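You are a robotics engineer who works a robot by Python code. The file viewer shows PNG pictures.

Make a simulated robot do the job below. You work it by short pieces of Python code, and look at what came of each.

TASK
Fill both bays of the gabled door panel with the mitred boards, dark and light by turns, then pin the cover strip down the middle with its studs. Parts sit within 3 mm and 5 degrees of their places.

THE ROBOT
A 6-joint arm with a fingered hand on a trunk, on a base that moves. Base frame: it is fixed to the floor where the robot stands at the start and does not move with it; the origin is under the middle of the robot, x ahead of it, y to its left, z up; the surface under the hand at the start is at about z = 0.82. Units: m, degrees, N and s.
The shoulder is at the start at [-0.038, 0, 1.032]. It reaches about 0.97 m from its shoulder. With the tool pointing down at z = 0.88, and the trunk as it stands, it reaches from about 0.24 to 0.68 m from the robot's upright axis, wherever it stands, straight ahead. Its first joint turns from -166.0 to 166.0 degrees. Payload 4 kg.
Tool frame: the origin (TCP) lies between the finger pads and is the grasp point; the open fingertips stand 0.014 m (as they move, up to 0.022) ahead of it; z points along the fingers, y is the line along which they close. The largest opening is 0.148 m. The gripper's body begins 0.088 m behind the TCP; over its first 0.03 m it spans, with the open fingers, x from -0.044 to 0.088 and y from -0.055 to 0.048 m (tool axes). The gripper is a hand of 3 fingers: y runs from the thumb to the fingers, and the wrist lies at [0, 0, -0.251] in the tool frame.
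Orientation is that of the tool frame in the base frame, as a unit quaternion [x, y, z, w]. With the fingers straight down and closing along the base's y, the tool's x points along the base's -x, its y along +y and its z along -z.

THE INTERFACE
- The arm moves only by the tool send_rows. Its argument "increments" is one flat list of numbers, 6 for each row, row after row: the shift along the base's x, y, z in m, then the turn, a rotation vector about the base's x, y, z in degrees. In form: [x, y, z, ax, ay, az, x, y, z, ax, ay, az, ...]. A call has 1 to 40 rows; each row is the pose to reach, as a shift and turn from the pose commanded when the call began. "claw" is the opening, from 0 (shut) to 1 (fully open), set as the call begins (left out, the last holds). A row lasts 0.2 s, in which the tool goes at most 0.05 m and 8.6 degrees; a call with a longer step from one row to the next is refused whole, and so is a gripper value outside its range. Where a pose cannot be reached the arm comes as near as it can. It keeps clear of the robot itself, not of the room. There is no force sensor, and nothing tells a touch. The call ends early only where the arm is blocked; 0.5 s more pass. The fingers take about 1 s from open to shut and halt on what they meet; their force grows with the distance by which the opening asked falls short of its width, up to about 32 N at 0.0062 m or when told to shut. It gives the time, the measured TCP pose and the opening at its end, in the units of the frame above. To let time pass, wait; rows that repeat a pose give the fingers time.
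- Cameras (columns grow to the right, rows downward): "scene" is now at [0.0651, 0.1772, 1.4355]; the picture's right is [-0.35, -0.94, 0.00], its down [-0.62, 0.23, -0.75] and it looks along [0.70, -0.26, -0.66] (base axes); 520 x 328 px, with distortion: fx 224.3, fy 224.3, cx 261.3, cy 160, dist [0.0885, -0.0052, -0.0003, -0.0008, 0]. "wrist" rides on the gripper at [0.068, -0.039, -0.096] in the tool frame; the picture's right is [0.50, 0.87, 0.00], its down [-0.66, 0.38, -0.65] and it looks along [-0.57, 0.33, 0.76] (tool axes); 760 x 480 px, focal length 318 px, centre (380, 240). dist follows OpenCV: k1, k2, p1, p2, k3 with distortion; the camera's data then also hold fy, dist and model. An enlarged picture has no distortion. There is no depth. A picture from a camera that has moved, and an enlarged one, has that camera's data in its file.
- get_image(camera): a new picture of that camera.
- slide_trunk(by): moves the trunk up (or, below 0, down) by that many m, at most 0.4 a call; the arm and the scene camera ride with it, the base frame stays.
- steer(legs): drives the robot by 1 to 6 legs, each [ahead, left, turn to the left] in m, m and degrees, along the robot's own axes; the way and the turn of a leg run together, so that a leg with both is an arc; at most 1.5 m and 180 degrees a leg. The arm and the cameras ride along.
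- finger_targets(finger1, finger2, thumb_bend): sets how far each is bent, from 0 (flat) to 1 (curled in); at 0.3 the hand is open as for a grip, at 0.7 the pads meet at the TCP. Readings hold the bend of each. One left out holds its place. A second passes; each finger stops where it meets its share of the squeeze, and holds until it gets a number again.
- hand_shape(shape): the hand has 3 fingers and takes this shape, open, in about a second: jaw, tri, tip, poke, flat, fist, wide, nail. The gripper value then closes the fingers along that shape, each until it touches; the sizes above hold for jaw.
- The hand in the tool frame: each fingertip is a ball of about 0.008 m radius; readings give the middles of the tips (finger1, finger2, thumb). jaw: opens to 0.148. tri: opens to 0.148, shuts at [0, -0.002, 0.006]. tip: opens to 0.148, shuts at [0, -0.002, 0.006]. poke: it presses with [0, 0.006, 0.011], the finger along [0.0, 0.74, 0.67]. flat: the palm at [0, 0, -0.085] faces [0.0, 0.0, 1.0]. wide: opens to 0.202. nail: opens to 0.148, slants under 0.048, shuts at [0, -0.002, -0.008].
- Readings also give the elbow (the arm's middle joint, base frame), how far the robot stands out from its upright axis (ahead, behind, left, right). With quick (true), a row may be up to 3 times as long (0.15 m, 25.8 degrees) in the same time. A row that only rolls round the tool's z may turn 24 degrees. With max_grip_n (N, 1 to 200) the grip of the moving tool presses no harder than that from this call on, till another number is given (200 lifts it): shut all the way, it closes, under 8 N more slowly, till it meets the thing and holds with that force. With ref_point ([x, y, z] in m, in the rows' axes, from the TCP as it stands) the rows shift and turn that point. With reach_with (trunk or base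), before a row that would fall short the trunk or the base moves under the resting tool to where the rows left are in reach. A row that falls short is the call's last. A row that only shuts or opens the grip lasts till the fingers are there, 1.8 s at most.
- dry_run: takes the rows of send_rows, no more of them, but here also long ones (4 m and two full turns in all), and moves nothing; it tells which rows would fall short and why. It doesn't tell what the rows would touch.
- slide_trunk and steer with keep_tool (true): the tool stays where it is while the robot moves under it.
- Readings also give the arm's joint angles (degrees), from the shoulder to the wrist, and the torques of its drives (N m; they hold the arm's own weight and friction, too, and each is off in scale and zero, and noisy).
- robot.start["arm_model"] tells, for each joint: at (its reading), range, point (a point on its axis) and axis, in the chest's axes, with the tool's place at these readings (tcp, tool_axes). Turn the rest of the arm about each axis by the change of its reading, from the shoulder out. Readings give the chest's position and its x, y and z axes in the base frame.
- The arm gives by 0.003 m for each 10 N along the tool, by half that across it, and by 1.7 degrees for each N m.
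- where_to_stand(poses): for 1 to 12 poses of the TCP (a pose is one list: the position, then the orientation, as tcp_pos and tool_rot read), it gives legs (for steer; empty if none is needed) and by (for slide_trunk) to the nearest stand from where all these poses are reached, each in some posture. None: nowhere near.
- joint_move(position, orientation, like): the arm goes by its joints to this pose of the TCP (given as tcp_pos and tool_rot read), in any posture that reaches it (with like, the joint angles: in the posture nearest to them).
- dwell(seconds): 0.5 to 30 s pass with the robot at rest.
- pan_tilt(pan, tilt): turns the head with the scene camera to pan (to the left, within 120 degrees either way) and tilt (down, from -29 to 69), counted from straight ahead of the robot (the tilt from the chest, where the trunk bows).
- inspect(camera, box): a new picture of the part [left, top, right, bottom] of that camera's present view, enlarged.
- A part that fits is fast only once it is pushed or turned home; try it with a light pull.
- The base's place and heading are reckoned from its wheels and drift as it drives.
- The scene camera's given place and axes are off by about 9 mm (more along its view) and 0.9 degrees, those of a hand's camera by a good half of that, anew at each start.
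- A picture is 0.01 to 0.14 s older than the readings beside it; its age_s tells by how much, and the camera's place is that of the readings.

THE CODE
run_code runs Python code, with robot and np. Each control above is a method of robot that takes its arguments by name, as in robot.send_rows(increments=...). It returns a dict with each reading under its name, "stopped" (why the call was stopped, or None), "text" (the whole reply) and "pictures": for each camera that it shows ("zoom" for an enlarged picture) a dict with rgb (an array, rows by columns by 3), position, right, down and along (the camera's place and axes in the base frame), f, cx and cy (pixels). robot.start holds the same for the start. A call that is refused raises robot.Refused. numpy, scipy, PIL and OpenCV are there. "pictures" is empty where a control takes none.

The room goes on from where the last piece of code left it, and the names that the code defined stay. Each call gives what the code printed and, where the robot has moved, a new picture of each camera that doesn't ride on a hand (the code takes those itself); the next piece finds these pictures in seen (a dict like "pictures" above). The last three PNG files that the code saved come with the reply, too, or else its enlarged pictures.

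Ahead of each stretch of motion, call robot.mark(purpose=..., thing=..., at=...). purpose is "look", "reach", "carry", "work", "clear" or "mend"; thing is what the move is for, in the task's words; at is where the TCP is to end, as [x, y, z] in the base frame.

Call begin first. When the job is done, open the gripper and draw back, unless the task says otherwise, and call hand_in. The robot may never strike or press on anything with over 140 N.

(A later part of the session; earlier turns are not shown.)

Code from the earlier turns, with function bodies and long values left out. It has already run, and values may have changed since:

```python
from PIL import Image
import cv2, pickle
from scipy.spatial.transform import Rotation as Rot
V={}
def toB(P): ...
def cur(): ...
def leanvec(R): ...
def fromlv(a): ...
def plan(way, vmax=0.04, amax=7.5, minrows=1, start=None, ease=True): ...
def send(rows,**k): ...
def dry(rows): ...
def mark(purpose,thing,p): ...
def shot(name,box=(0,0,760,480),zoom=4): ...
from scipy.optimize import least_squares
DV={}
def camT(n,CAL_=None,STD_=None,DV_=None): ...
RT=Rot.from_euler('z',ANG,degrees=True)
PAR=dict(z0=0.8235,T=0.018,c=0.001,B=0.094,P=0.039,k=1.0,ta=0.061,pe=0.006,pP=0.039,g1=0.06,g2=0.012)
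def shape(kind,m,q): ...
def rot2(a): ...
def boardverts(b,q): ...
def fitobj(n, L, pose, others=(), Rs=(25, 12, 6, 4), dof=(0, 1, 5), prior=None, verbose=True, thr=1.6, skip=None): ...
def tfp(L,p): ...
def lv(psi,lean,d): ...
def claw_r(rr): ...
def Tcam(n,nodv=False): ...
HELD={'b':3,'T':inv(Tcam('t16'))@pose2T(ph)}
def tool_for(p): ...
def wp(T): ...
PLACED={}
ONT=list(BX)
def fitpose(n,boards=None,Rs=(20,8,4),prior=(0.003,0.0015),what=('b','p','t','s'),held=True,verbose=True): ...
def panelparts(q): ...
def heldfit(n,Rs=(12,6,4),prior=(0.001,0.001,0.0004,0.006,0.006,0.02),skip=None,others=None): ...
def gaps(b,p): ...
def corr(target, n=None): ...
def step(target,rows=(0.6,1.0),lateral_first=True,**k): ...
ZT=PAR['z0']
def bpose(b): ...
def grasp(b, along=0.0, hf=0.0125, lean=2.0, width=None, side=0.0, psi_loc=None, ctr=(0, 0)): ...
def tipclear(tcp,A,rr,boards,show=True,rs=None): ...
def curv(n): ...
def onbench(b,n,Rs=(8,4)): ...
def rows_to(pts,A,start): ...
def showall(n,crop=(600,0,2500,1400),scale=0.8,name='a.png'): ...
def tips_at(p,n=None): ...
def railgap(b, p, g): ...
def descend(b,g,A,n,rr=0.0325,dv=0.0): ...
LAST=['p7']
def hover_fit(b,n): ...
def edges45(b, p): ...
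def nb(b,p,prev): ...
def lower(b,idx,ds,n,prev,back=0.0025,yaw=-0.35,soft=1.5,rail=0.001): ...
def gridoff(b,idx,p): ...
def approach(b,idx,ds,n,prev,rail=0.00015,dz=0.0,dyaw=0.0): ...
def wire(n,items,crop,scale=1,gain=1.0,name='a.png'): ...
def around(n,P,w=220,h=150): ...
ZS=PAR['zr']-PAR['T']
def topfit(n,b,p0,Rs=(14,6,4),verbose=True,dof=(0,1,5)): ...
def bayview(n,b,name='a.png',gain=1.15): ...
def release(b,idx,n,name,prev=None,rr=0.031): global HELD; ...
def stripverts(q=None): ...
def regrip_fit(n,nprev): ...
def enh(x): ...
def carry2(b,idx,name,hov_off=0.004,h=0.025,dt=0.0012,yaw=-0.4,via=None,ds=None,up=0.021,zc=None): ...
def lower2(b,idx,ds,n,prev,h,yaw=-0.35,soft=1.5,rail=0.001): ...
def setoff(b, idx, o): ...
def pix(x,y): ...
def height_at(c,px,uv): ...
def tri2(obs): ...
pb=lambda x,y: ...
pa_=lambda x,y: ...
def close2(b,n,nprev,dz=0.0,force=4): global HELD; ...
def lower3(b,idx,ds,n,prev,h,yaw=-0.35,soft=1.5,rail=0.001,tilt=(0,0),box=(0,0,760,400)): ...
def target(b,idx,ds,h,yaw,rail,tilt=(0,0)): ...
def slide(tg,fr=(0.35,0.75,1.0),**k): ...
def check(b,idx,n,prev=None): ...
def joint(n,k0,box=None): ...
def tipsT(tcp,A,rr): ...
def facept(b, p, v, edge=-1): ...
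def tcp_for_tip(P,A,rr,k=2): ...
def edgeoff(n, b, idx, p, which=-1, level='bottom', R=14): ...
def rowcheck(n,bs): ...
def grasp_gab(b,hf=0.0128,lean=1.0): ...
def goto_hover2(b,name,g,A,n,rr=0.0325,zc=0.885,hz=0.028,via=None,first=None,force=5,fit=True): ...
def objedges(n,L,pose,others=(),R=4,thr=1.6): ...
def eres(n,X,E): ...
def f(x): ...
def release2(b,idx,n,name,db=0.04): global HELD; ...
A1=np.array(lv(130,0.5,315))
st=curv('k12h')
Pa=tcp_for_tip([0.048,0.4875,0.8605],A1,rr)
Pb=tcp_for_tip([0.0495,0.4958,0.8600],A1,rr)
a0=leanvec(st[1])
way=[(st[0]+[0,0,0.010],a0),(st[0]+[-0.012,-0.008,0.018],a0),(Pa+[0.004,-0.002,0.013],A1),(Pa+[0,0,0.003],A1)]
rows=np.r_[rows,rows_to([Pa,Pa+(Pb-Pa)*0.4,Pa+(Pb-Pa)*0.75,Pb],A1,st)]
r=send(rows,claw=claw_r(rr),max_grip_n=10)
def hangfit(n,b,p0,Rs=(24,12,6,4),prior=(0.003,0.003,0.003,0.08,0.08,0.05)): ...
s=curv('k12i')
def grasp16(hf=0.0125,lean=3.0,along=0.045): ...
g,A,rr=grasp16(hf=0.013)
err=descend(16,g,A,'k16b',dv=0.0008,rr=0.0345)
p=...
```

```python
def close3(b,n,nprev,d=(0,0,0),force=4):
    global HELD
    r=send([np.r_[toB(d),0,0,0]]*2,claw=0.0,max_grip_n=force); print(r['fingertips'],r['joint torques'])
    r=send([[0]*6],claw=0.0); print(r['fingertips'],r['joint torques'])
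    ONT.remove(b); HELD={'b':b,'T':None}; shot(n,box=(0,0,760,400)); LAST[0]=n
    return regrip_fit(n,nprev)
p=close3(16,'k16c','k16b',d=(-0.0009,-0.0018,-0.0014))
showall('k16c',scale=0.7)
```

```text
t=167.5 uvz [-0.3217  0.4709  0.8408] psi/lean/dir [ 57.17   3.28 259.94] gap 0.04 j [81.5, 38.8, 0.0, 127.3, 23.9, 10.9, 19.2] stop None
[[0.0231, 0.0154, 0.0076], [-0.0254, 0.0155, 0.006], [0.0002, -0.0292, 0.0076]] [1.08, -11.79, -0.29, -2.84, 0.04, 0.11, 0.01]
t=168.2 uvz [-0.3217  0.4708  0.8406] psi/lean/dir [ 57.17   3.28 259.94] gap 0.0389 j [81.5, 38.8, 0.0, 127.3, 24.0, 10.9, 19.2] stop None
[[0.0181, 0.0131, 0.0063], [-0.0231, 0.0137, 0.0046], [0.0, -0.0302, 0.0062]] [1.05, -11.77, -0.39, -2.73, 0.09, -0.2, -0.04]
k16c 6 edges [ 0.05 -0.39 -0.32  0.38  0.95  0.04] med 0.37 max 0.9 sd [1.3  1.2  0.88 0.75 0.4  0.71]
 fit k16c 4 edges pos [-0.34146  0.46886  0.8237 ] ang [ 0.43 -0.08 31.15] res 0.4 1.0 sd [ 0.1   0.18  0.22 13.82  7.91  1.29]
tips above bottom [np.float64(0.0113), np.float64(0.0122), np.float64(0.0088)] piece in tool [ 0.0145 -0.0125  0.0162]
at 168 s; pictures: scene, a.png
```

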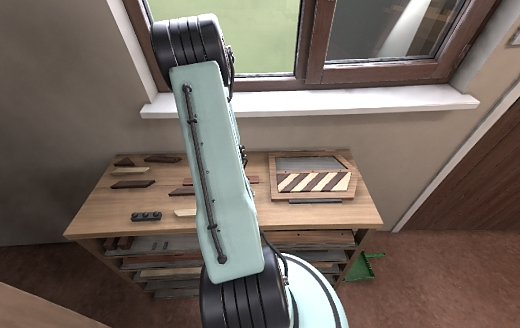

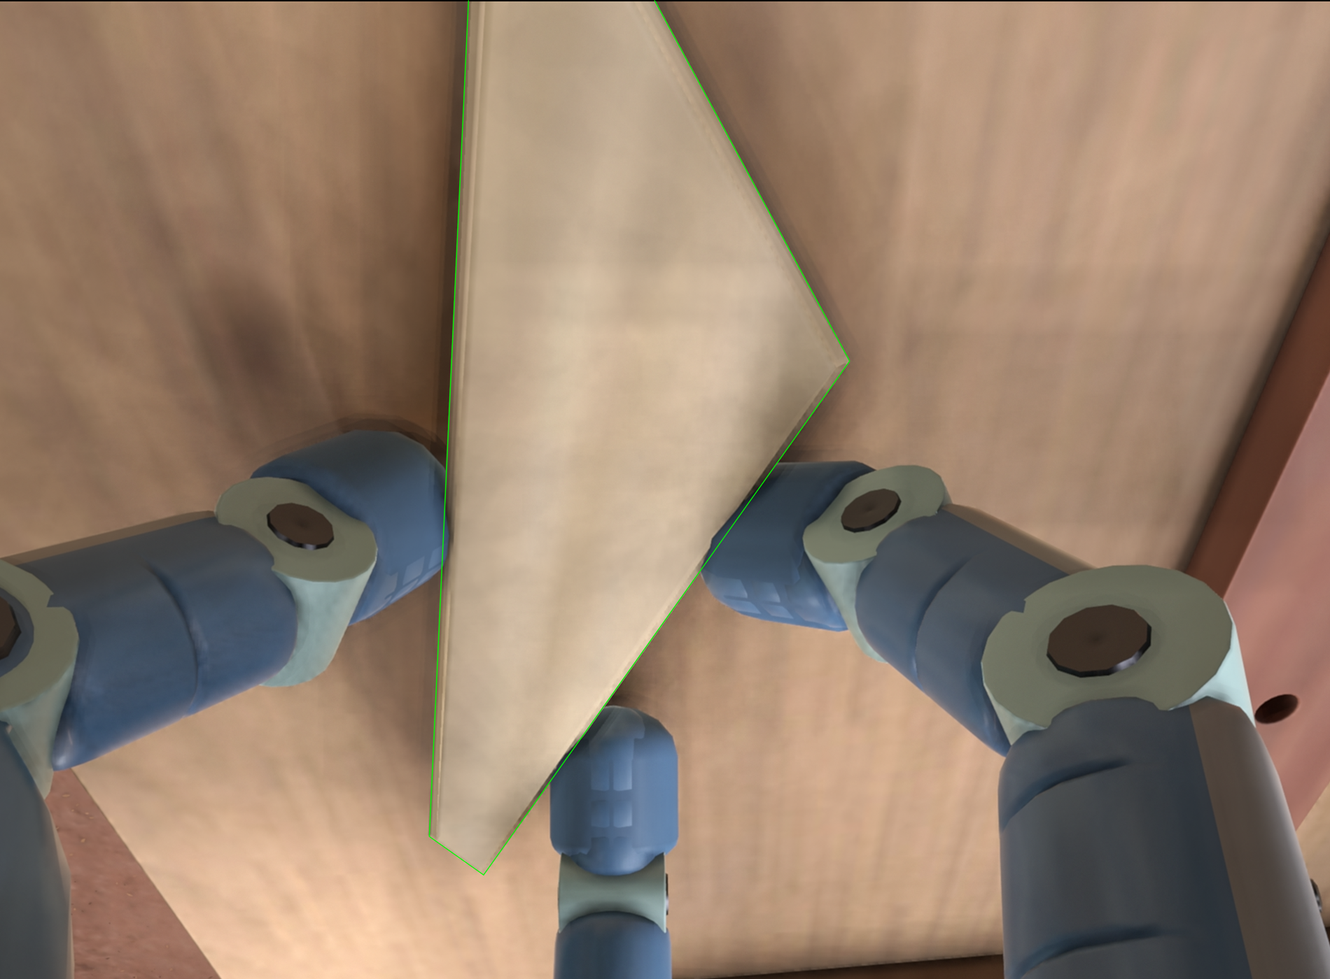

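```python
def sillgap(p,A):
    ax=-fromlv(A).apply([0,0,1]); out=1
    for s_ in np.linspace(0.12,0.30,19):
        q=p+ax*s_; d=np.array([max(-0.66-q[0],0,q[0]-0.56),max(0.712-q[1],0),max(1.05-q[2],0,q[2]-1.087)])
        dd=d-ax*np.dot(d*[1,1,1],ax)*0; out=min(out,np.linalg.norm(d)-0.049)
    return out
def poses_of(rows,st):
    out=[]
    for r in rows:
        R=RT.inv()*Rot.from_rotvec(np.radians(r[3:]))*RT*st[1]; out.append((st[0]+RT.inv().apply(r[:3]),leanvec(R)))
    return out
def centred(b,idx,ds,h,yaw,bias=0.0):
    tg=target(b,idx,ds,h,yaw,0.0); gp=gaps(b,tg); return target(b,idx,ds,h,yaw,gp['outer'].min()/2000+bias)
def carry3(b,hov,name,up=0.021,zc=None,via=None):
    Th=tool_for(hov); st=curv(HELD['n']); p0=st[0]; a0=leanvec(st[1]); p1,a1=wp(Th)
    da=a1-a0; da[0]=(da[0]+180)%360-180; d=p1-p0; L=np.linalg.norm(d[:2]); e=np.r_[d[:2]/L,0]; zc=zc or p1[2]+0.012
    way=[(p0+[0,0,up],a0),(np.r_[(p0+e*min(0.03,L*0.25))[:2],zc],a0+da*min(0.15,0.03/L))]+(via or [])+[(np.r_[(p1-e*min(0.03,L*0.25))[:2],zc],a0+da*0.93),(p1,a1)]
    rows=plan(way,vmax=0.036,amax=7.5,start=st); sg=[sillgap(*x) for x in poses_of(rows,st)]; print('sill',np.round(min(sg),4),np.round(sg[-1],4),p1.round(4),a1.round(2))
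    assert min(sg)>0.005
    dr=dry(rows); assert dr['text'].startswith('every'), dr['text']
    mark('carry',name,p1-[0,0,0.018]); r=send(rows); print(r['fingertips'],r['joint torques']); return r
hov=centred(16,7,-0.002,0.027,-2.0); print(gaps(16,hov),gridoff(16,7,hov))
carry3(16,hov,'light gable board',up=0.022)
p=hover_fit(16,'k16d'); print(gridoff(16,7,p),tips_at(p).round(4))
showall('k16d',crop=(0,0,3040,1600),scale=0.55)
```

```text
{'rail': array([0.87, 1.35]), 'outer': array([0.87, 3.01]), 'h': array([27., 27., 27., 27.]), 'yaw': np.float64(-2.0), 'gable': array([3.65, 7.04])} [-5.51821044  1.52011936]
sill 0.0098 0.0098 [0.1067 0.6598 0.876 ] [27.96 -1.76 -2.19]
17 rows: every row is in reach
t=172.0 uvz [0.1084 0.6612 0.8757] psi/lean/dir [ 27.84   3.02 229.25] gap 0.0374 j [123.4, 70.4, 0.0, 52.3, 5.0, 57.5, 27.3] stop None
[[0.0182, 0.0129, 0.0063], [-0.0217, 0.0126, 0.0048], [0.0, -0.0302, 0.0062]] [1.74, -18.88, -0.17, -7.63, -0.01, -0.11, -0.05]
k16d 7 edges [ 0.53  2.64 -0.41 -0.41  0.34 -0.23] med 0.27 max 1.3 sd [1.26 1.27 0.91 0.23 0.22 0.18]
 fit k16d 4 edges pos [0.08943 0.66792 0.85806] ang [ 0.33 -1.27  1.2 ] res 0.4 0.8 sd [ 0.35  0.29  0.46 18.27 33.1   1.49]
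  moved in hand [-0.14  0.22 -0.95] [ 0.03 -1.16 -0.64]
{'rail': array([0.87, 1.18]), 'outer': array([0.42, 1.78]), 'h': array([26.1, 26.4, 25.9, 24.5]), 'yaw': np.float64(-1.28), 'gable': array([4.3 , 6.36])}
[-3.62721271  0.8490946 ] [[0.1099 0.6823 0.8703]
 [0.1283 0.6469 0.8708]
 [0.0804 0.6462 0.8678]]
at 172 s; pictures: scene, a.png
```

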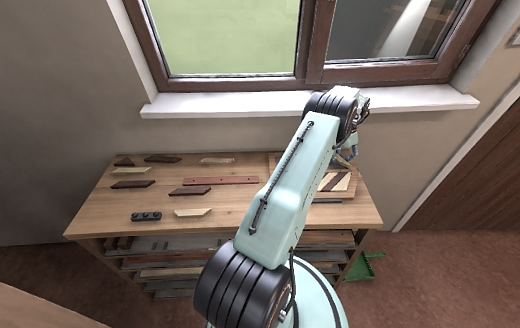

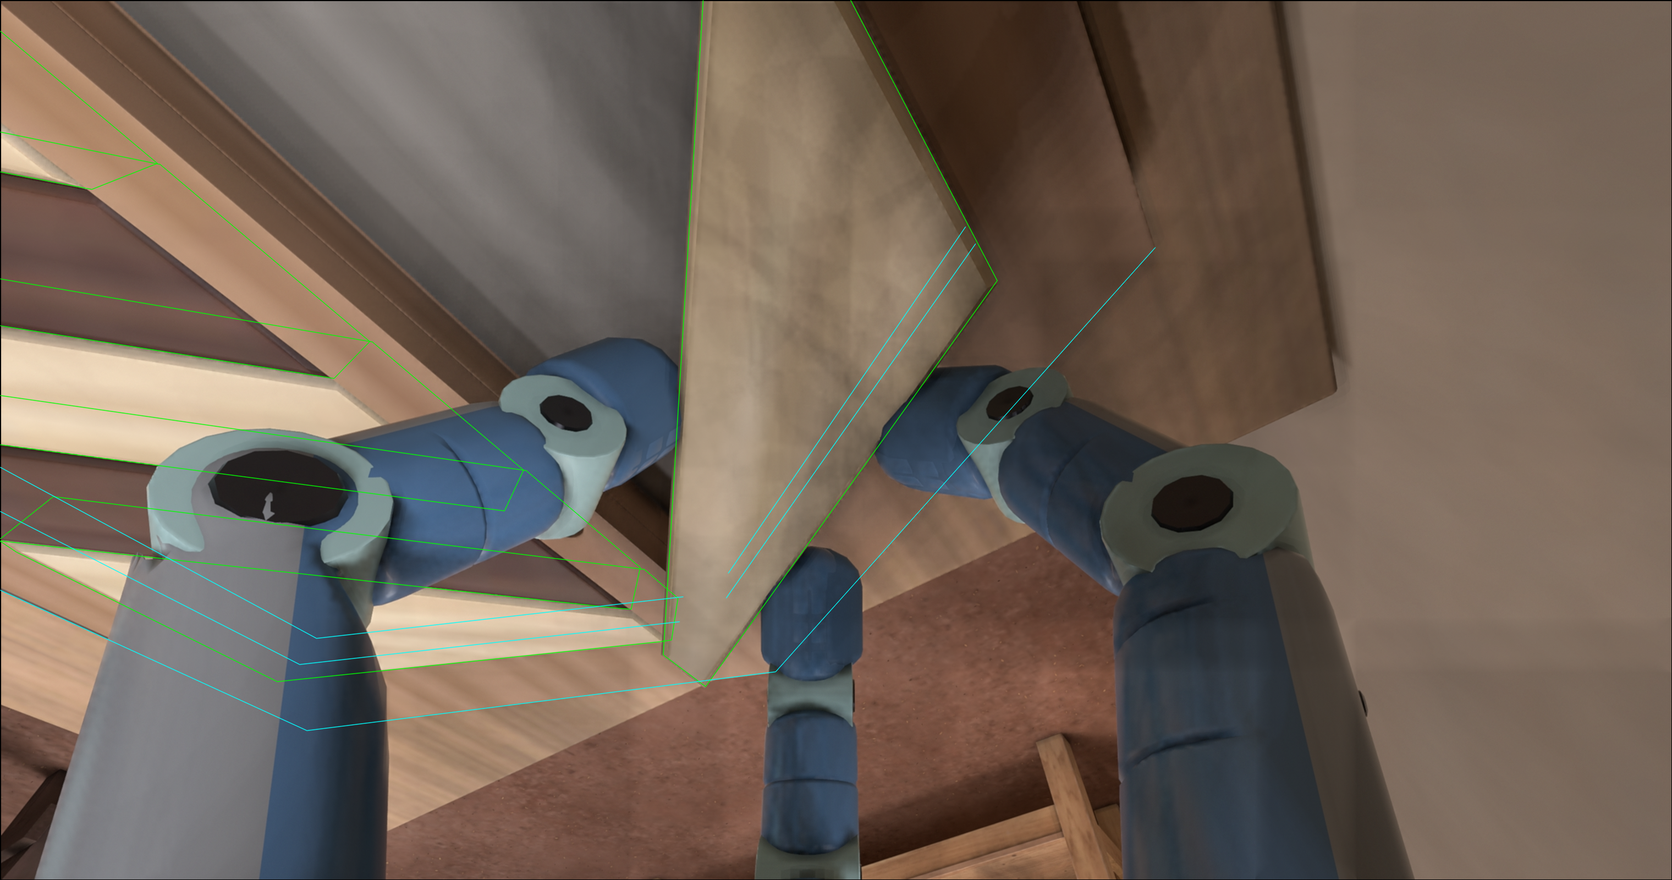

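```python
def showedges(n,E,name='a.png',gain=1.25,size=(1520,960),extra=()):
    im=np.clip((V[n]['rgb']/255.)**0.8*255*gain,0,255).astype(np.uint8)
    for x in E:
        a,b=x[4]; cv2.line(im,tuple(np.round(a).astype(int)),tuple(np.round(b).astype(int)),(255,0,0),2)
    for x in extra:
        a,b=x[2]; cv2.line(im,tuple(np.round(a).astype(int)),tuple(np.round(b).astype(int)),(0,255,0),2)
    Image.fromarray(im).resize(size,Image.LANCZOS).save(name)
n='k16d'; shot(n)
e=fitpose(n,Rs=(16,8,4),what=('p','t'))
print([(x[1],x[2],x[5]) for x in e])
p=heldfit(n,Rs=(6,4),prior=(0.001,0.001,0.001,0.02,0.02,0.02)); print(gaps(16,p))
showedges(n,e,extra=objedges(n,boardverts(16,PAR),p))
```

```text
k16d 9 edges [-0.75  4.22 -0.68 -0.61  0.17 -0.31] med 0.39 max 1.8 sd [1.17 1.19 0.83 0.22 0.21 0.18]
[('pedges', 26, 101), ('pedges', 28, 136), ('pedges', 30, 139), ('pedges', 32, 28), ('pedges', 34, 71), ('pedges', 38, 138), ('pedges', 40, 86), ('tedges', 0, 8), ('tedges', 4, 254)]
 fit k16d 4 edges pos [0.08944 0.66794 0.85807] ang [ 0.46 -1.52  1.27] res 0.36 0.8 sd [ 0.18  0.16  0.29  9.6  15.82  1.33]
  moved in hand [ 0.04  0.03 -0.01] [ 0.12 -0.16  0.  ]
{'rail': array([0.94, 1.27]), 'outer': array([0.39, 1.83]), 'h': array([26.2, 26.5, 26. , 24.3]), 'yaw': np.float64(-1.35), 'gable': array([4.2 , 6.39])}
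at 172 s; pictures: a.png
```

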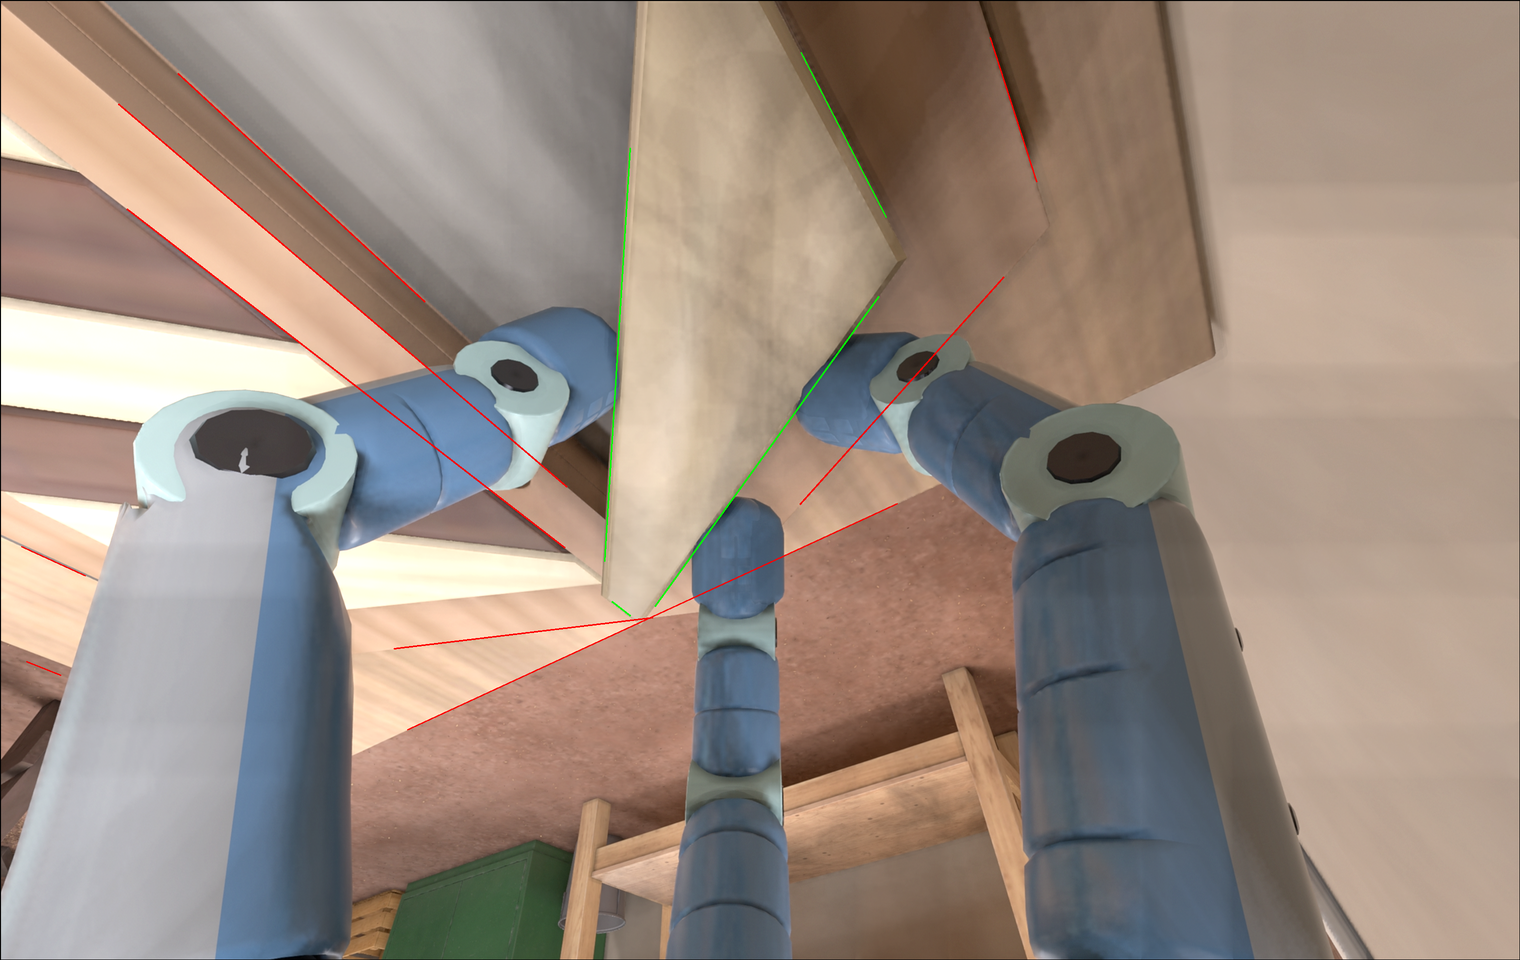

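```python
def look2(n,prior=(0.001,0.001,0.001,0.02,0.02,0.02),Rs=(10,6,4)):
    shot(n); fitpose(n,Rs=(20,8,4),what=('p','t')); p=heldfit(n,Rs=Rs,prior=prior); LAST[0]=n; print(gaps(HELD['b'],p)); return p
tg=target(16,7,-0.0015,0.0135,-2.5,0.0009,tilt=(0.2,-0.6)); print(gaps(16,tg),gridoff(16,7,tg))
r=step(tg,rows=(0.45,0.85,1.0)); print(r['fingertips'],r['joint torques'])
p=look2('k16e'); print(gridoff(16,7,p),tips_at(p).round(4))
showall('k16e',crop=(0,0,3040,1600),scale=0.5)
```

```text
{'rail': array([0.9, 1.5]), 'outer': array([1.16, 3.84]), 'h': array([13.7, 13.9, 13.6, 13. ]), 'yaw': np.float64(-2.5), 'gable': array([2.38, 6.69])} [-5.91512246  2.91806932]
  cmd [  1.2   -0.38 -12.36] [-0.28  0.91  1.15]
t=172.9 uvz [0.1096 0.6595 0.8633] psi/lean/dir [ 29.15   2.1  250.51] gap 0.0375 j [123.7, 72.4, 0.0, 50.2, 5.8, 58.4, 25.3] stop None
[[0.0182, 0.0129, 0.0063], [-0.0217, 0.0126, 0.0048], [0.0, -0.0302, 0.0062]] [1.51, -19.21, -0.16, -7.96, 0.09, -0.15, -0.03]
k16e 11 edges [-0.9   0.3   0.08  0.68  0.05  0.02] med 0.31 max 2.3 sd [1.06 1.14 0.8  0.19 0.18 0.16]
 fit k16e 4 edges pos [0.09028 0.6673  0.84627] ang [ 0.29 -0.54  2.36] res 0.55 1.9 sd [ 0.17  0.16  0.24  9.57 15.53  1.38]
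  moved in hand [-0.    0.12  0.54] [ 0.3  -0.07 -0.21]
{'rail': array([1.03, 1.61]), 'outer': array([0.99, 3.59]), 'h': array([13.9, 14. , 14. , 13.4]), 'yaw': np.float64(-2.43), 'gable': array([2.32, 6.5 ])}
[-5.51212229  3.07092587] [[0.1106 0.6822 0.8575]
 [0.1298 0.6472 0.858 ]
 [0.0819 0.6453 0.8558]]
at 173 s; pictures: scene, a.png
```

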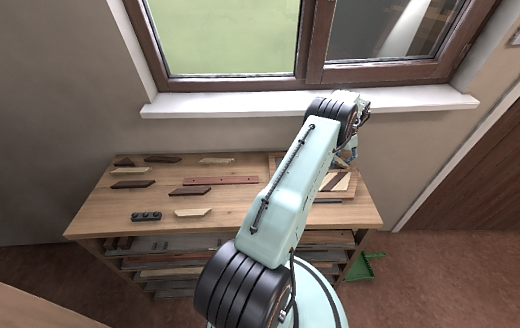

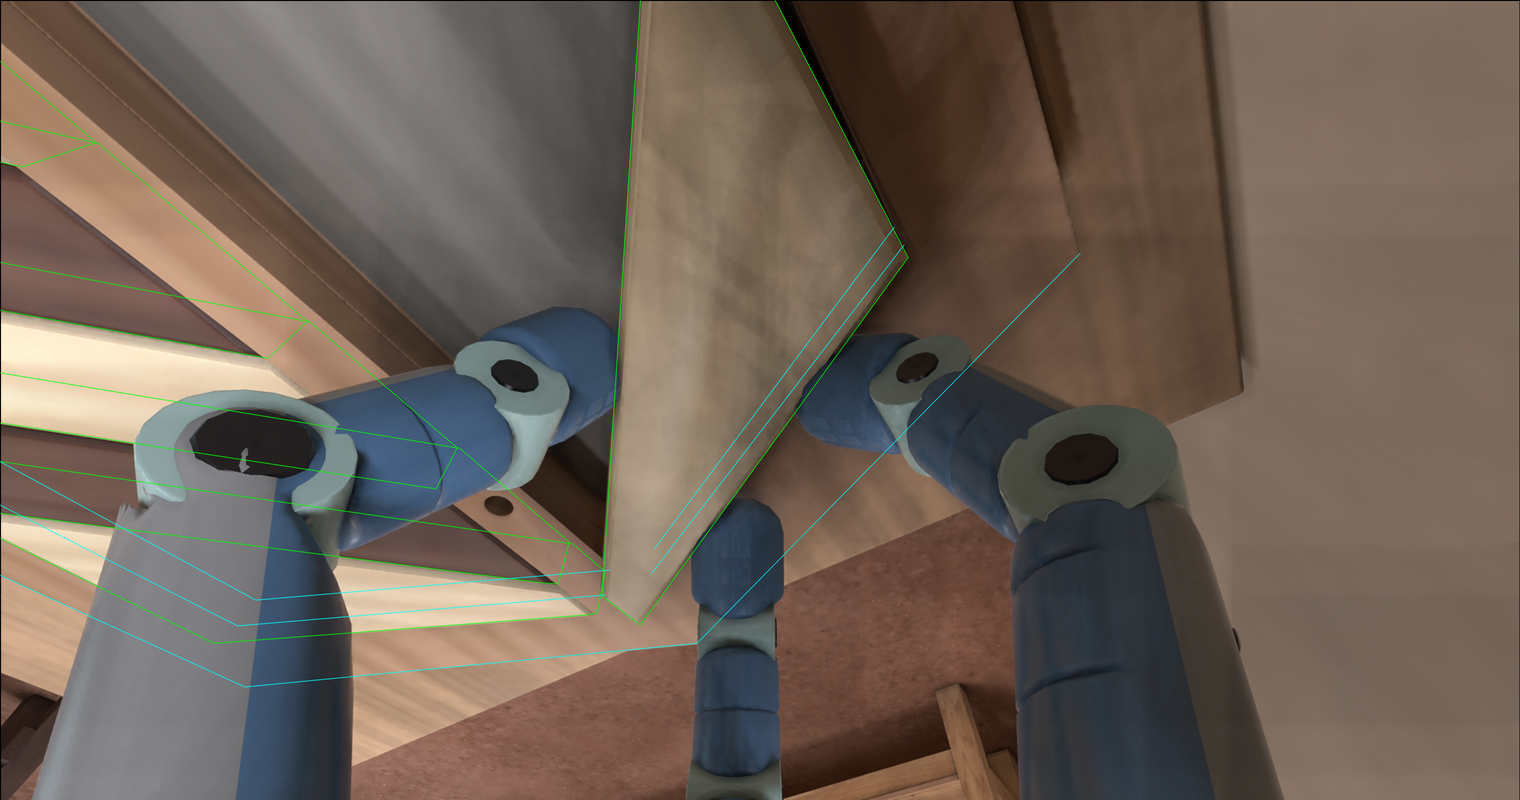

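```python
p=HELD['p']; t1=p.copy(); t1[2]=PAR['zf']+0.0075; t1[1]-=0.0002
t2=centred(16,7,0.0036,0.0075,-0.5); t2[3:5]=p[3:5]; print(gaps(16,t2))
d1,_=corr(t1); d2,rv2=corr(t2)
rows=[np.r_[toB(d1*0.6),0,0,0],np.r_[toB(d1),0,0,0],np.r_[toB((d1+d2)/2),toB(rv2/2)],np.r_[toB(d2),toB(rv2)]]
r=send(rows,claw=0.0,max_grip_n=2.5); print(r['fingertips'],r['joint torques'])
p=look2('k16f'); print(gridoff(16,7,p),tips_at(p).round(4))
showall('k16f',crop=(0,0,3040,1600),scale=0.5)
```

```text
{'rail': array([0.41, 0.53]), 'outer': array([0.41, 0.94]), 'h': array([7.6, 7.7, 7.7, 7.1]), 'yaw': np.float64(-0.5), 'gable': array([0.87, 1.5 ])}
t=174.1 uvz [0.113  0.6598 0.8565] psi/lean/dir [ 27.03   2.15 245.3 ] gap 0.0393 j [123.9, 73.5, 0.0, 49.1, 5.7, 58.4, 27.3] stop None
[[0.019, 0.0133, 0.0056], [-0.0232, 0.0123, 0.005], [0.0, -0.0302, 0.0062]] [2.03, -18.69, -0.14, -8.04, -0.03, 0.16, 0.04]
k16f 9 edges [ 0.89  1.16 -0.41 -1.7   1.36  0.04] med 0.09 max 2.0 sd [1.05 1.21 0.79 0.19 0.17 0.14]
 fit k16f 4 edges pos [0.0943  0.66763 0.83984] ang [ 0.17 -0.83  0.46] res 0.3 1.0 sd [ 0.18  0.15  0.23  8.86 15.71  1.46]
  moved in hand [-0.18  0.21  0.39] [-0.05 -0.28  0.25]
{'rail': array([0.11, 0.24]), 'outer': array([0.73, 1.31]), 'h': array([7.8, 8. , 7.5, 6.6]), 'yaw': np.float64(-0.54), 'gable': array([1.03, 1.73])}
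[2.22600717 4.17534446] [[0.1153 0.6824 0.8514]
 [0.1336 0.6444 0.851 ]
 [0.0852 0.6457 0.849 ]]
at 174 s; pictures: scene, a.png
```

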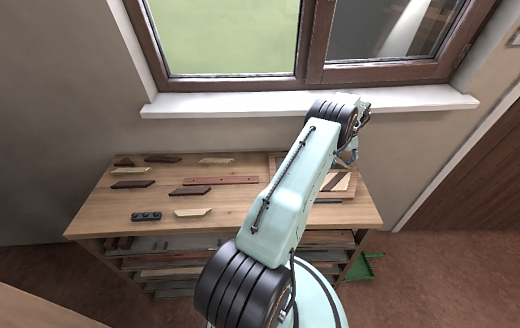

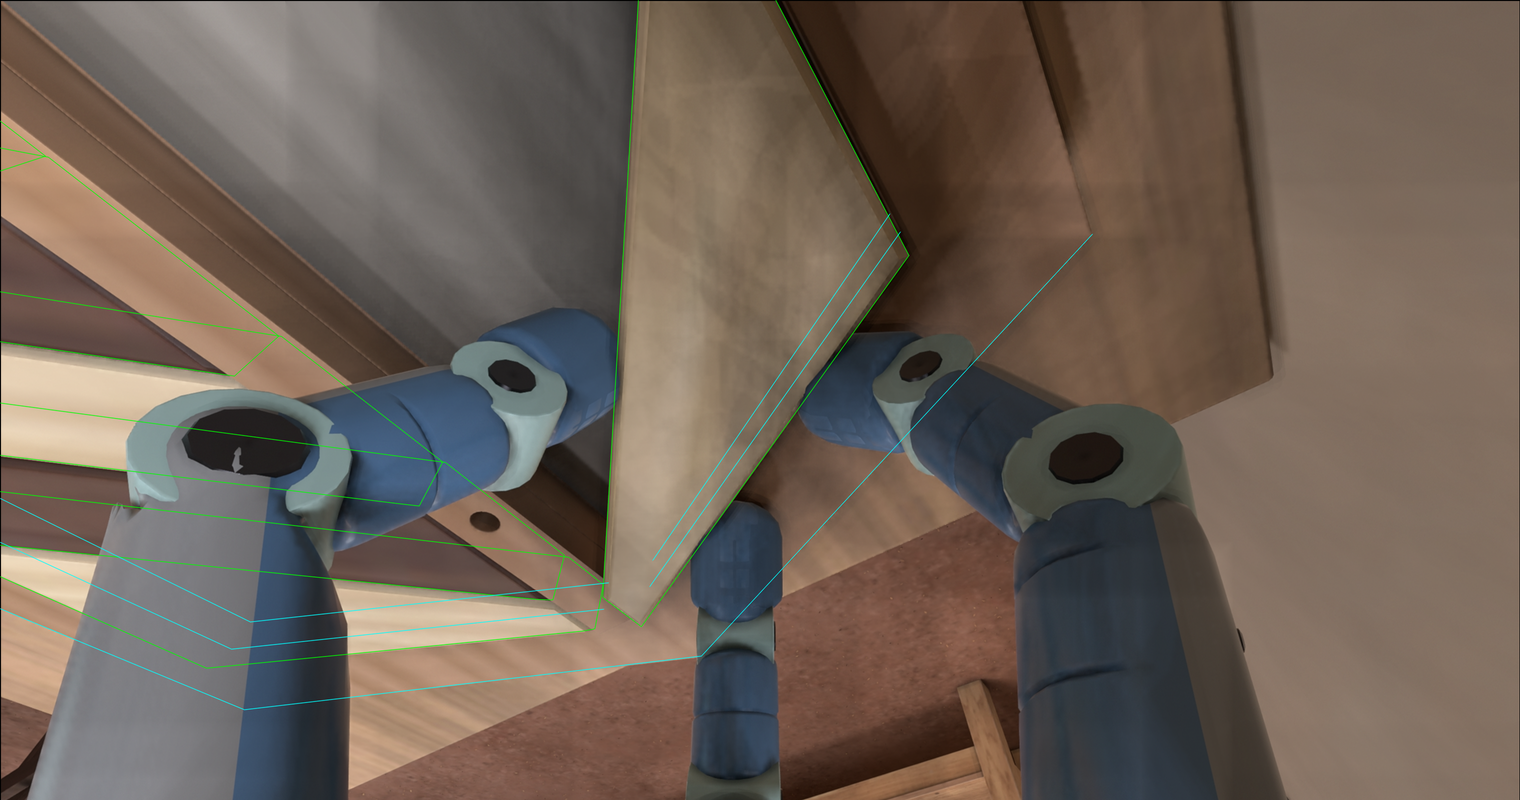

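```python
def release3(b,idx,n,name,rr=0.031):
    global HELD
    p0=HELD['p'].copy(); p0[2]=ZS; p0[3:5]=0
    mark('clear',name,cur()[0]); r=send([[0]*6],claw=claw_r(rr))
    HELD=None; PLACED[b]=p0; shot(n); fitpose(n,Rs=(16,6,4),what=('p','t')); LAST[0]=n
    p=hangfit(n,b,p0,Rs=(16,8,4),prior=(0.002,0.001,0.0003,0.005,0.005,0.03))
    if p is not None: p[2]=ZS; p[3:5]=0; PLACED[b]=p; print(gaps(b,p),'offset',gridoff(b,idx,p).round(2))
    return p
release3(16,7,'k16g','light gable board',rr=0.034)
showall('k16g',crop=(0,0,3040,1600),scale=0.5)
```

```text
t=175.2 uvz [0.1129 0.6597 0.8568] psi/lean/dir [ 27.03   2.15 245.3 ] gap 0.0528 j [123.9, 73.5, 0.0, 49.2, 5.7, 58.4, 27.3] stop None
k16g 9 edges [ 1.59  1.63  1.84 -1.4   0.74 -2.64] med 0.85 max 2.3 sd [1.29 1.84 1.07 0.29 0.24 0.23]
 fit k16g 4 edges pos [0.09332 0.66837 0.83381] ang [ 0.09 -0.02  0.35] res 0.55 1.5 sd [0.1  0.07 0.18 3.51 4.45 1.45]
{'rail': array([0.77, 0.87]), 'outer': array([0.  , 0.45]), 'h': array([1., 1., 1., 1.]), 'yaw': np.float64(-0.42), 'gable': array([1.72, 2.21])} offset [2.19 3.76]
at 175 s; pictures: scene, a.png
```

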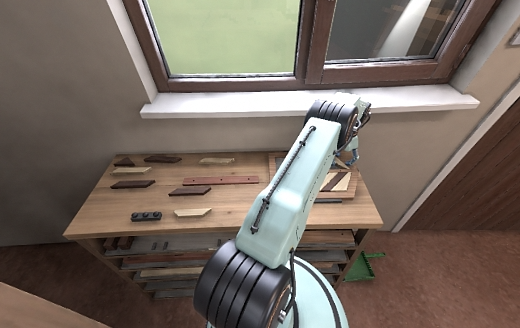

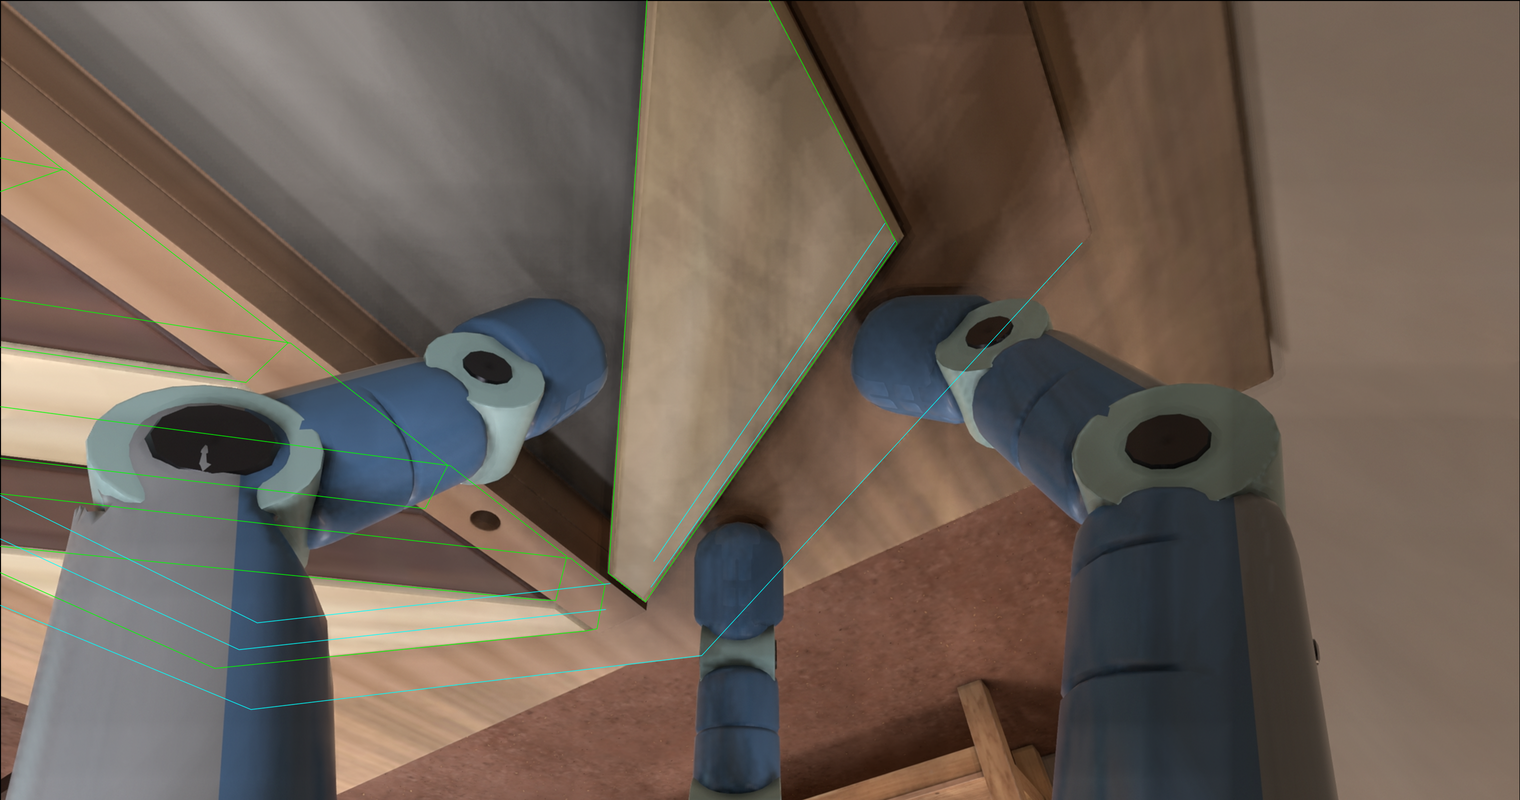

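```python
def setcam(n,T):
    def f(x):
        p,R=camT(n,DV_={n:x}); return np.r_[p-T[:3,3],Rot.from_matrix(R.T@T[:3,:3]).as_rotvec()]
    DV[n]=least_squares(f,np.zeros(6),x_scale=0.001).x
setcam('k16g',Tcam('k16f')); fitpose('k16g',Rs=(6,4),what=('p','t'))
p=hangfit('k16g',16,PLACED[16],Rs=(16,8,4),prior=(0.002,0.001,0.001,0.02,0.02,0.03)); print(gaps(16,p),gridoff(16,7,p))
showall('k16g',crop=(600,0,2400,1400),scale=0.7)
```

```text
k16g 10 edges [ 0.04  1.38 -0.17 -1.69  1.29  0.19] med 0.22 max 2.0 sd [1.01 1.17 0.75 0.19 0.16 0.14]
 fit k16g 4 edges pos [0.09381 0.66828 0.83369] ang [ 0.07 -0.25  0.37] res 0.25 0.8 sd [ 0.18  0.14  0.26  8.75 15.39  1.29]
{'rail': array([0.7 , 0.81]), 'outer': array([0.09, 0.57]), 'h': array([1.3, 1.4, 1.3, 1. ]), 'yaw': np.float64(-0.45), 'gable': array([1.29, 1.83])} [2.54060234 4.19850072]
at 175 s; pictures: a.png
```

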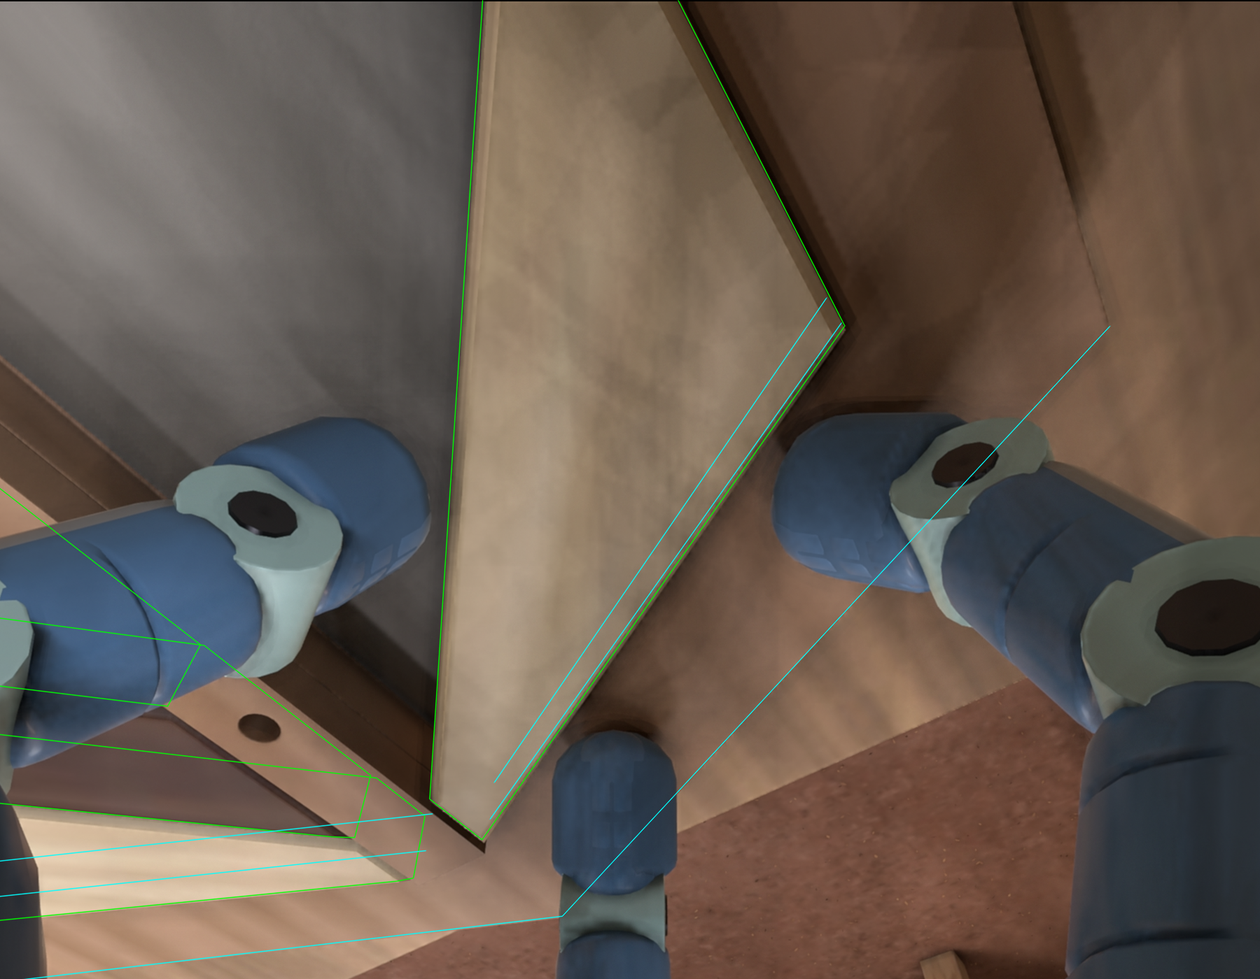

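```python
p[2]=ZS; p[3:5]=0; PLACED[16]=p
g,A,rr=grasp(6,hf=0.0128,lean=4.0); print(g,A,rr); tipclear(g,A,0.0318,ONT)
goto_hover2(6,'dark mitred board',g,A,'k6a',rr=0.0318,zc=0.895,first=None)
g,A,rr=grasp(6,hf=0.0128,lean=4.0); tipclear(g,A,0.0318,ONT)
showall('k6a',crop=(0,0,3040,1920),scale=0.5)
```

```text
[-0.51900405  0.5329271   0.84093083] [ 8.98302403e+01 -1.18514454e-02 -3.99998244e+00] 0.026699100655033458
[('f1', np.float64(12.5), [(6, np.float64(0.9)), ('strip', np.float64(8.0))]), ('f2', np.float64(12.5), [(6, np.float64(0.8)), ('strip', np.float64(8.1))]), ('th', np.float64(9.2), [(6, np.float64(3.2)), (15, np.float64(51.3))])]
19 rows: every row is in reach
t=179.5 uvz [-0.5176  0.5335  0.8689] psi/lean/dir [ 89.92   4.17 267.49] gap 0.0469 j [60.8, 42.2, 0.0, 103.4, 5.2, 28.3, 26.1] stop None
k6a 22 edges [-0.17 -0.58  0.74  0.32 -0.6   0.77] med 0.35 max 1.1 sd [0.35 0.37 0.32 0.08 0.1  0.07]
 fit k6a 5 edges pos [-0.51904  0.52657  0.82358] ang [ 0.    0.   44.89] res 0.15 0.5 sd [0.09 0.05 0.93]
board moved [-0.  0.] 0.06
[('f1', np.float64(12.5), [(6, np.float64(0.9)), ('strip', np.float64(8.0))]), ('f2', np.float64(12.5), [(6, np.float64(0.8)), ('strip', np.float64(8.0))]), ('th', np.float64(9.2), [(6, np.float64(3.2)), (15, np.float64(51.4))])]
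at 179 s; pictures: scene, a.png
```

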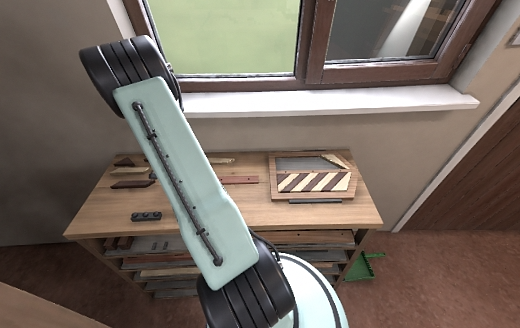

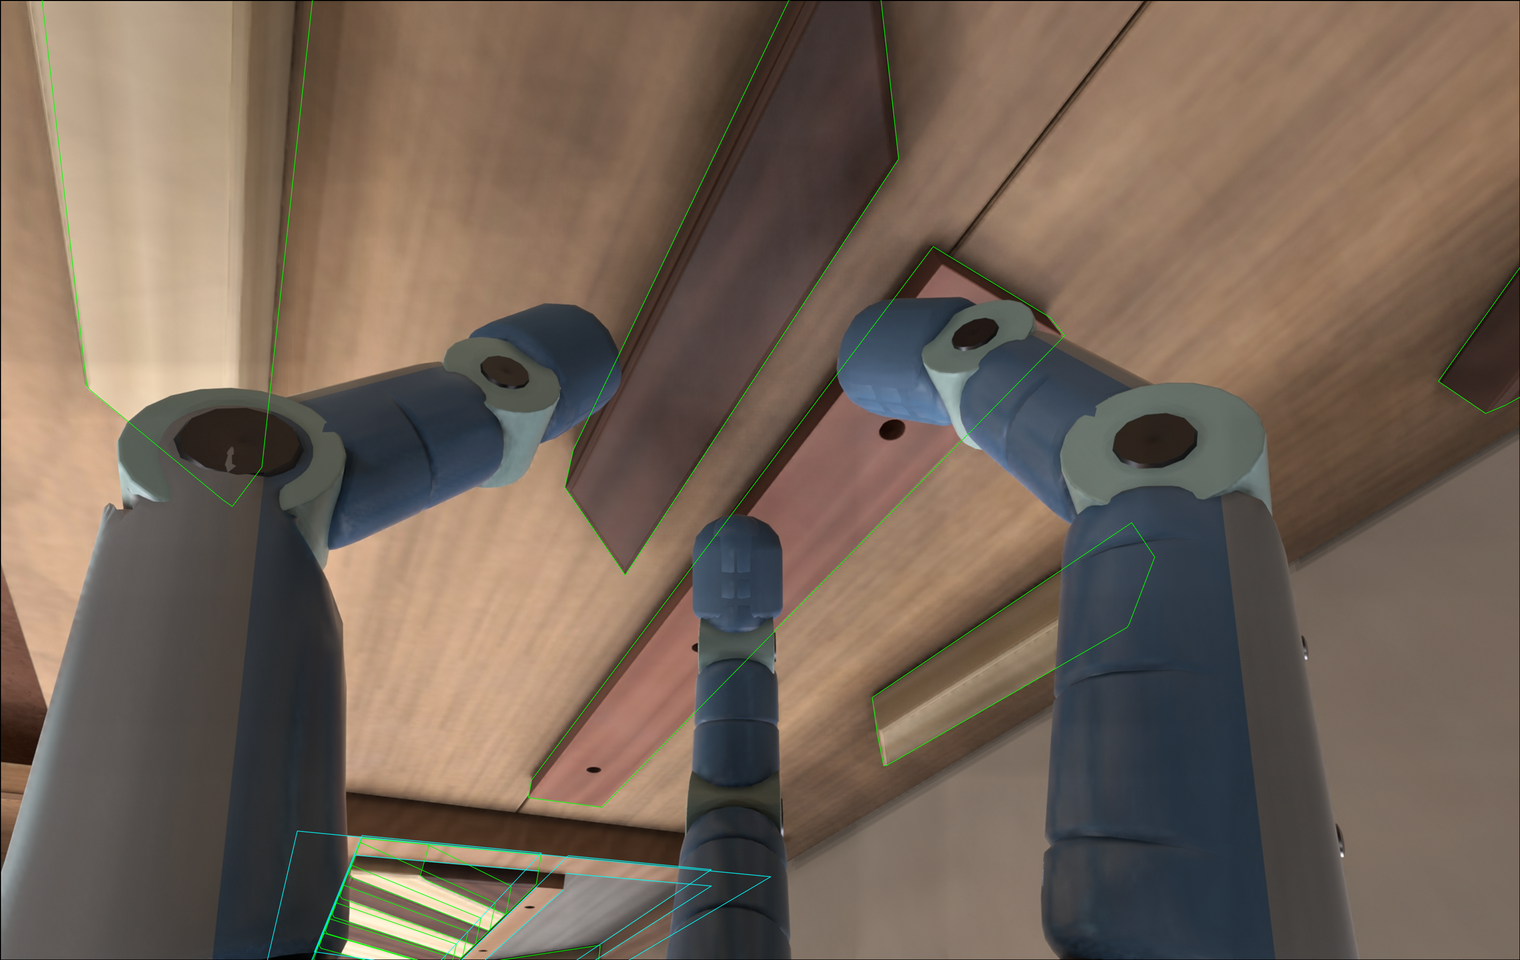

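```python
p=onbench(15,'k6a',Rs=(40,24,12,6)); print(p-bpose(15))
if p is not None: PAR.update(u15=p[0],v15=p[1],a15=p[5])
err=descend(6,g,A,'k6b',dv=0.0008,rr=0.0318)
if np.abs(err).max()<0.002:
    d=np.where(np.abs(err)>0.0007,err,0); d[2]=min(d[2],0)
    p=close3(6,'k6c','k6b',d=d)
    showall('k6c',crop=(0,0,2500,1400),scale=0.55)
else: showall('k6b',scale=0.5)
```

```text
fit k6a 3 edges pos [-0.49306  0.42675  0.82358] ang [ 0.    0.   44.41] res 1.1 2.9 sd [0.23 0.06 2.35]
[-0.0005294  -0.00108329  0.          0.          0.          0.01309638]
[('f1', np.float64(12.5), [(6, np.float64(1.7)), ('strip', np.float64(7.2))]), ('f2', np.float64(12.5), [(6, np.float64(1.6)), ('strip', np.float64(7.3))]), ('th', np.float64(9.2), [(6, np.float64(2.4)), (15, np.float64(53.6))])]
t=180.8 uvz [-0.5195  0.5355  0.8418] psi/lean/dir [ 89.92   3.75 274.97] gap 0.0469 j [60.9, 45.8, 0.0, 102.1, 7.3, 26.2, 24.1] stop None
[1.54, -14.59, -0.08, -5.47, 0.09, -0.18, -0.04]
k6b 10 edges [-1.21 -0.59 -0.05  0.06 -0.97 -0.39] med 0.23 max 2.1 sd [1.49 1.03 0.75 0.16 0.28 0.11]
err [-0.5  1.1  0.7] [0.01 0.26 0.31]
[('f1', np.float64(13.3), [(6, np.float64(2.8)), ('strip', np.float64(6.4))]), ('f2', np.float64(13.0), [(6, np.float64(2.7)), ('strip', np.float64(6.3))]), ('th', np.float64(10.1), [(6, np.float64(1.3)), ('strip', np.float64(53.2))])]
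t=181.6 uvz [-0.5192  0.5344  0.8396] psi/lean/dir [ 89.92   3.75 274.97] gap 0.0356 j [60.9, 45.8, 0.0, 102.5, 7.4, 25.9, 24.0] stop None
[[0.024, 0.0134, 0.005], [-0.0211, 0.0135, 0.0063], [-0.0004, -0.0282, 0.0068]] [1.21, -14.75, -0.32, -5.05, 0.06, -0.01, 0.0]
t=182.3 uvz [-0.5193  0.5345  0.8394] psi/lean/dir [ 89.92   3.75 274.97] gap 0.0344 j [60.9, 45.8, 0.0, 102.5, 7.4, 25.9, 24.0] stop None
[[0.02, 0.0131, 0.0051], [-0.0171, 0.0115, 0.0052], [0.0001, -0.0268, 0.0063]] [1.35, -14.66, -0.16, -4.98, 0.08, -0.15, -0.05]
k6c 9 edges [ 0.62 -1.74  0.19  1.65  1.06 -1.08] med 0.67 max 2.3 sd [0.92 0.91 0.86 0.17 0.18 0.09]
 fit k6c 5 edges pos [-0.51946  0.52832  0.82418] ang [ 1.61 -0.23 44.51] res 0.21 0.4 sd [ 0.15  0.07  0.24 10.77  3.93  1.34]
tips above bottom [np.float64(0.0124), np.float64(0.012), np.float64(0.0086)] piece in tool [ 0.0005 -0.0069  0.0162]
at 182 s; pictures: scene, a.png
```

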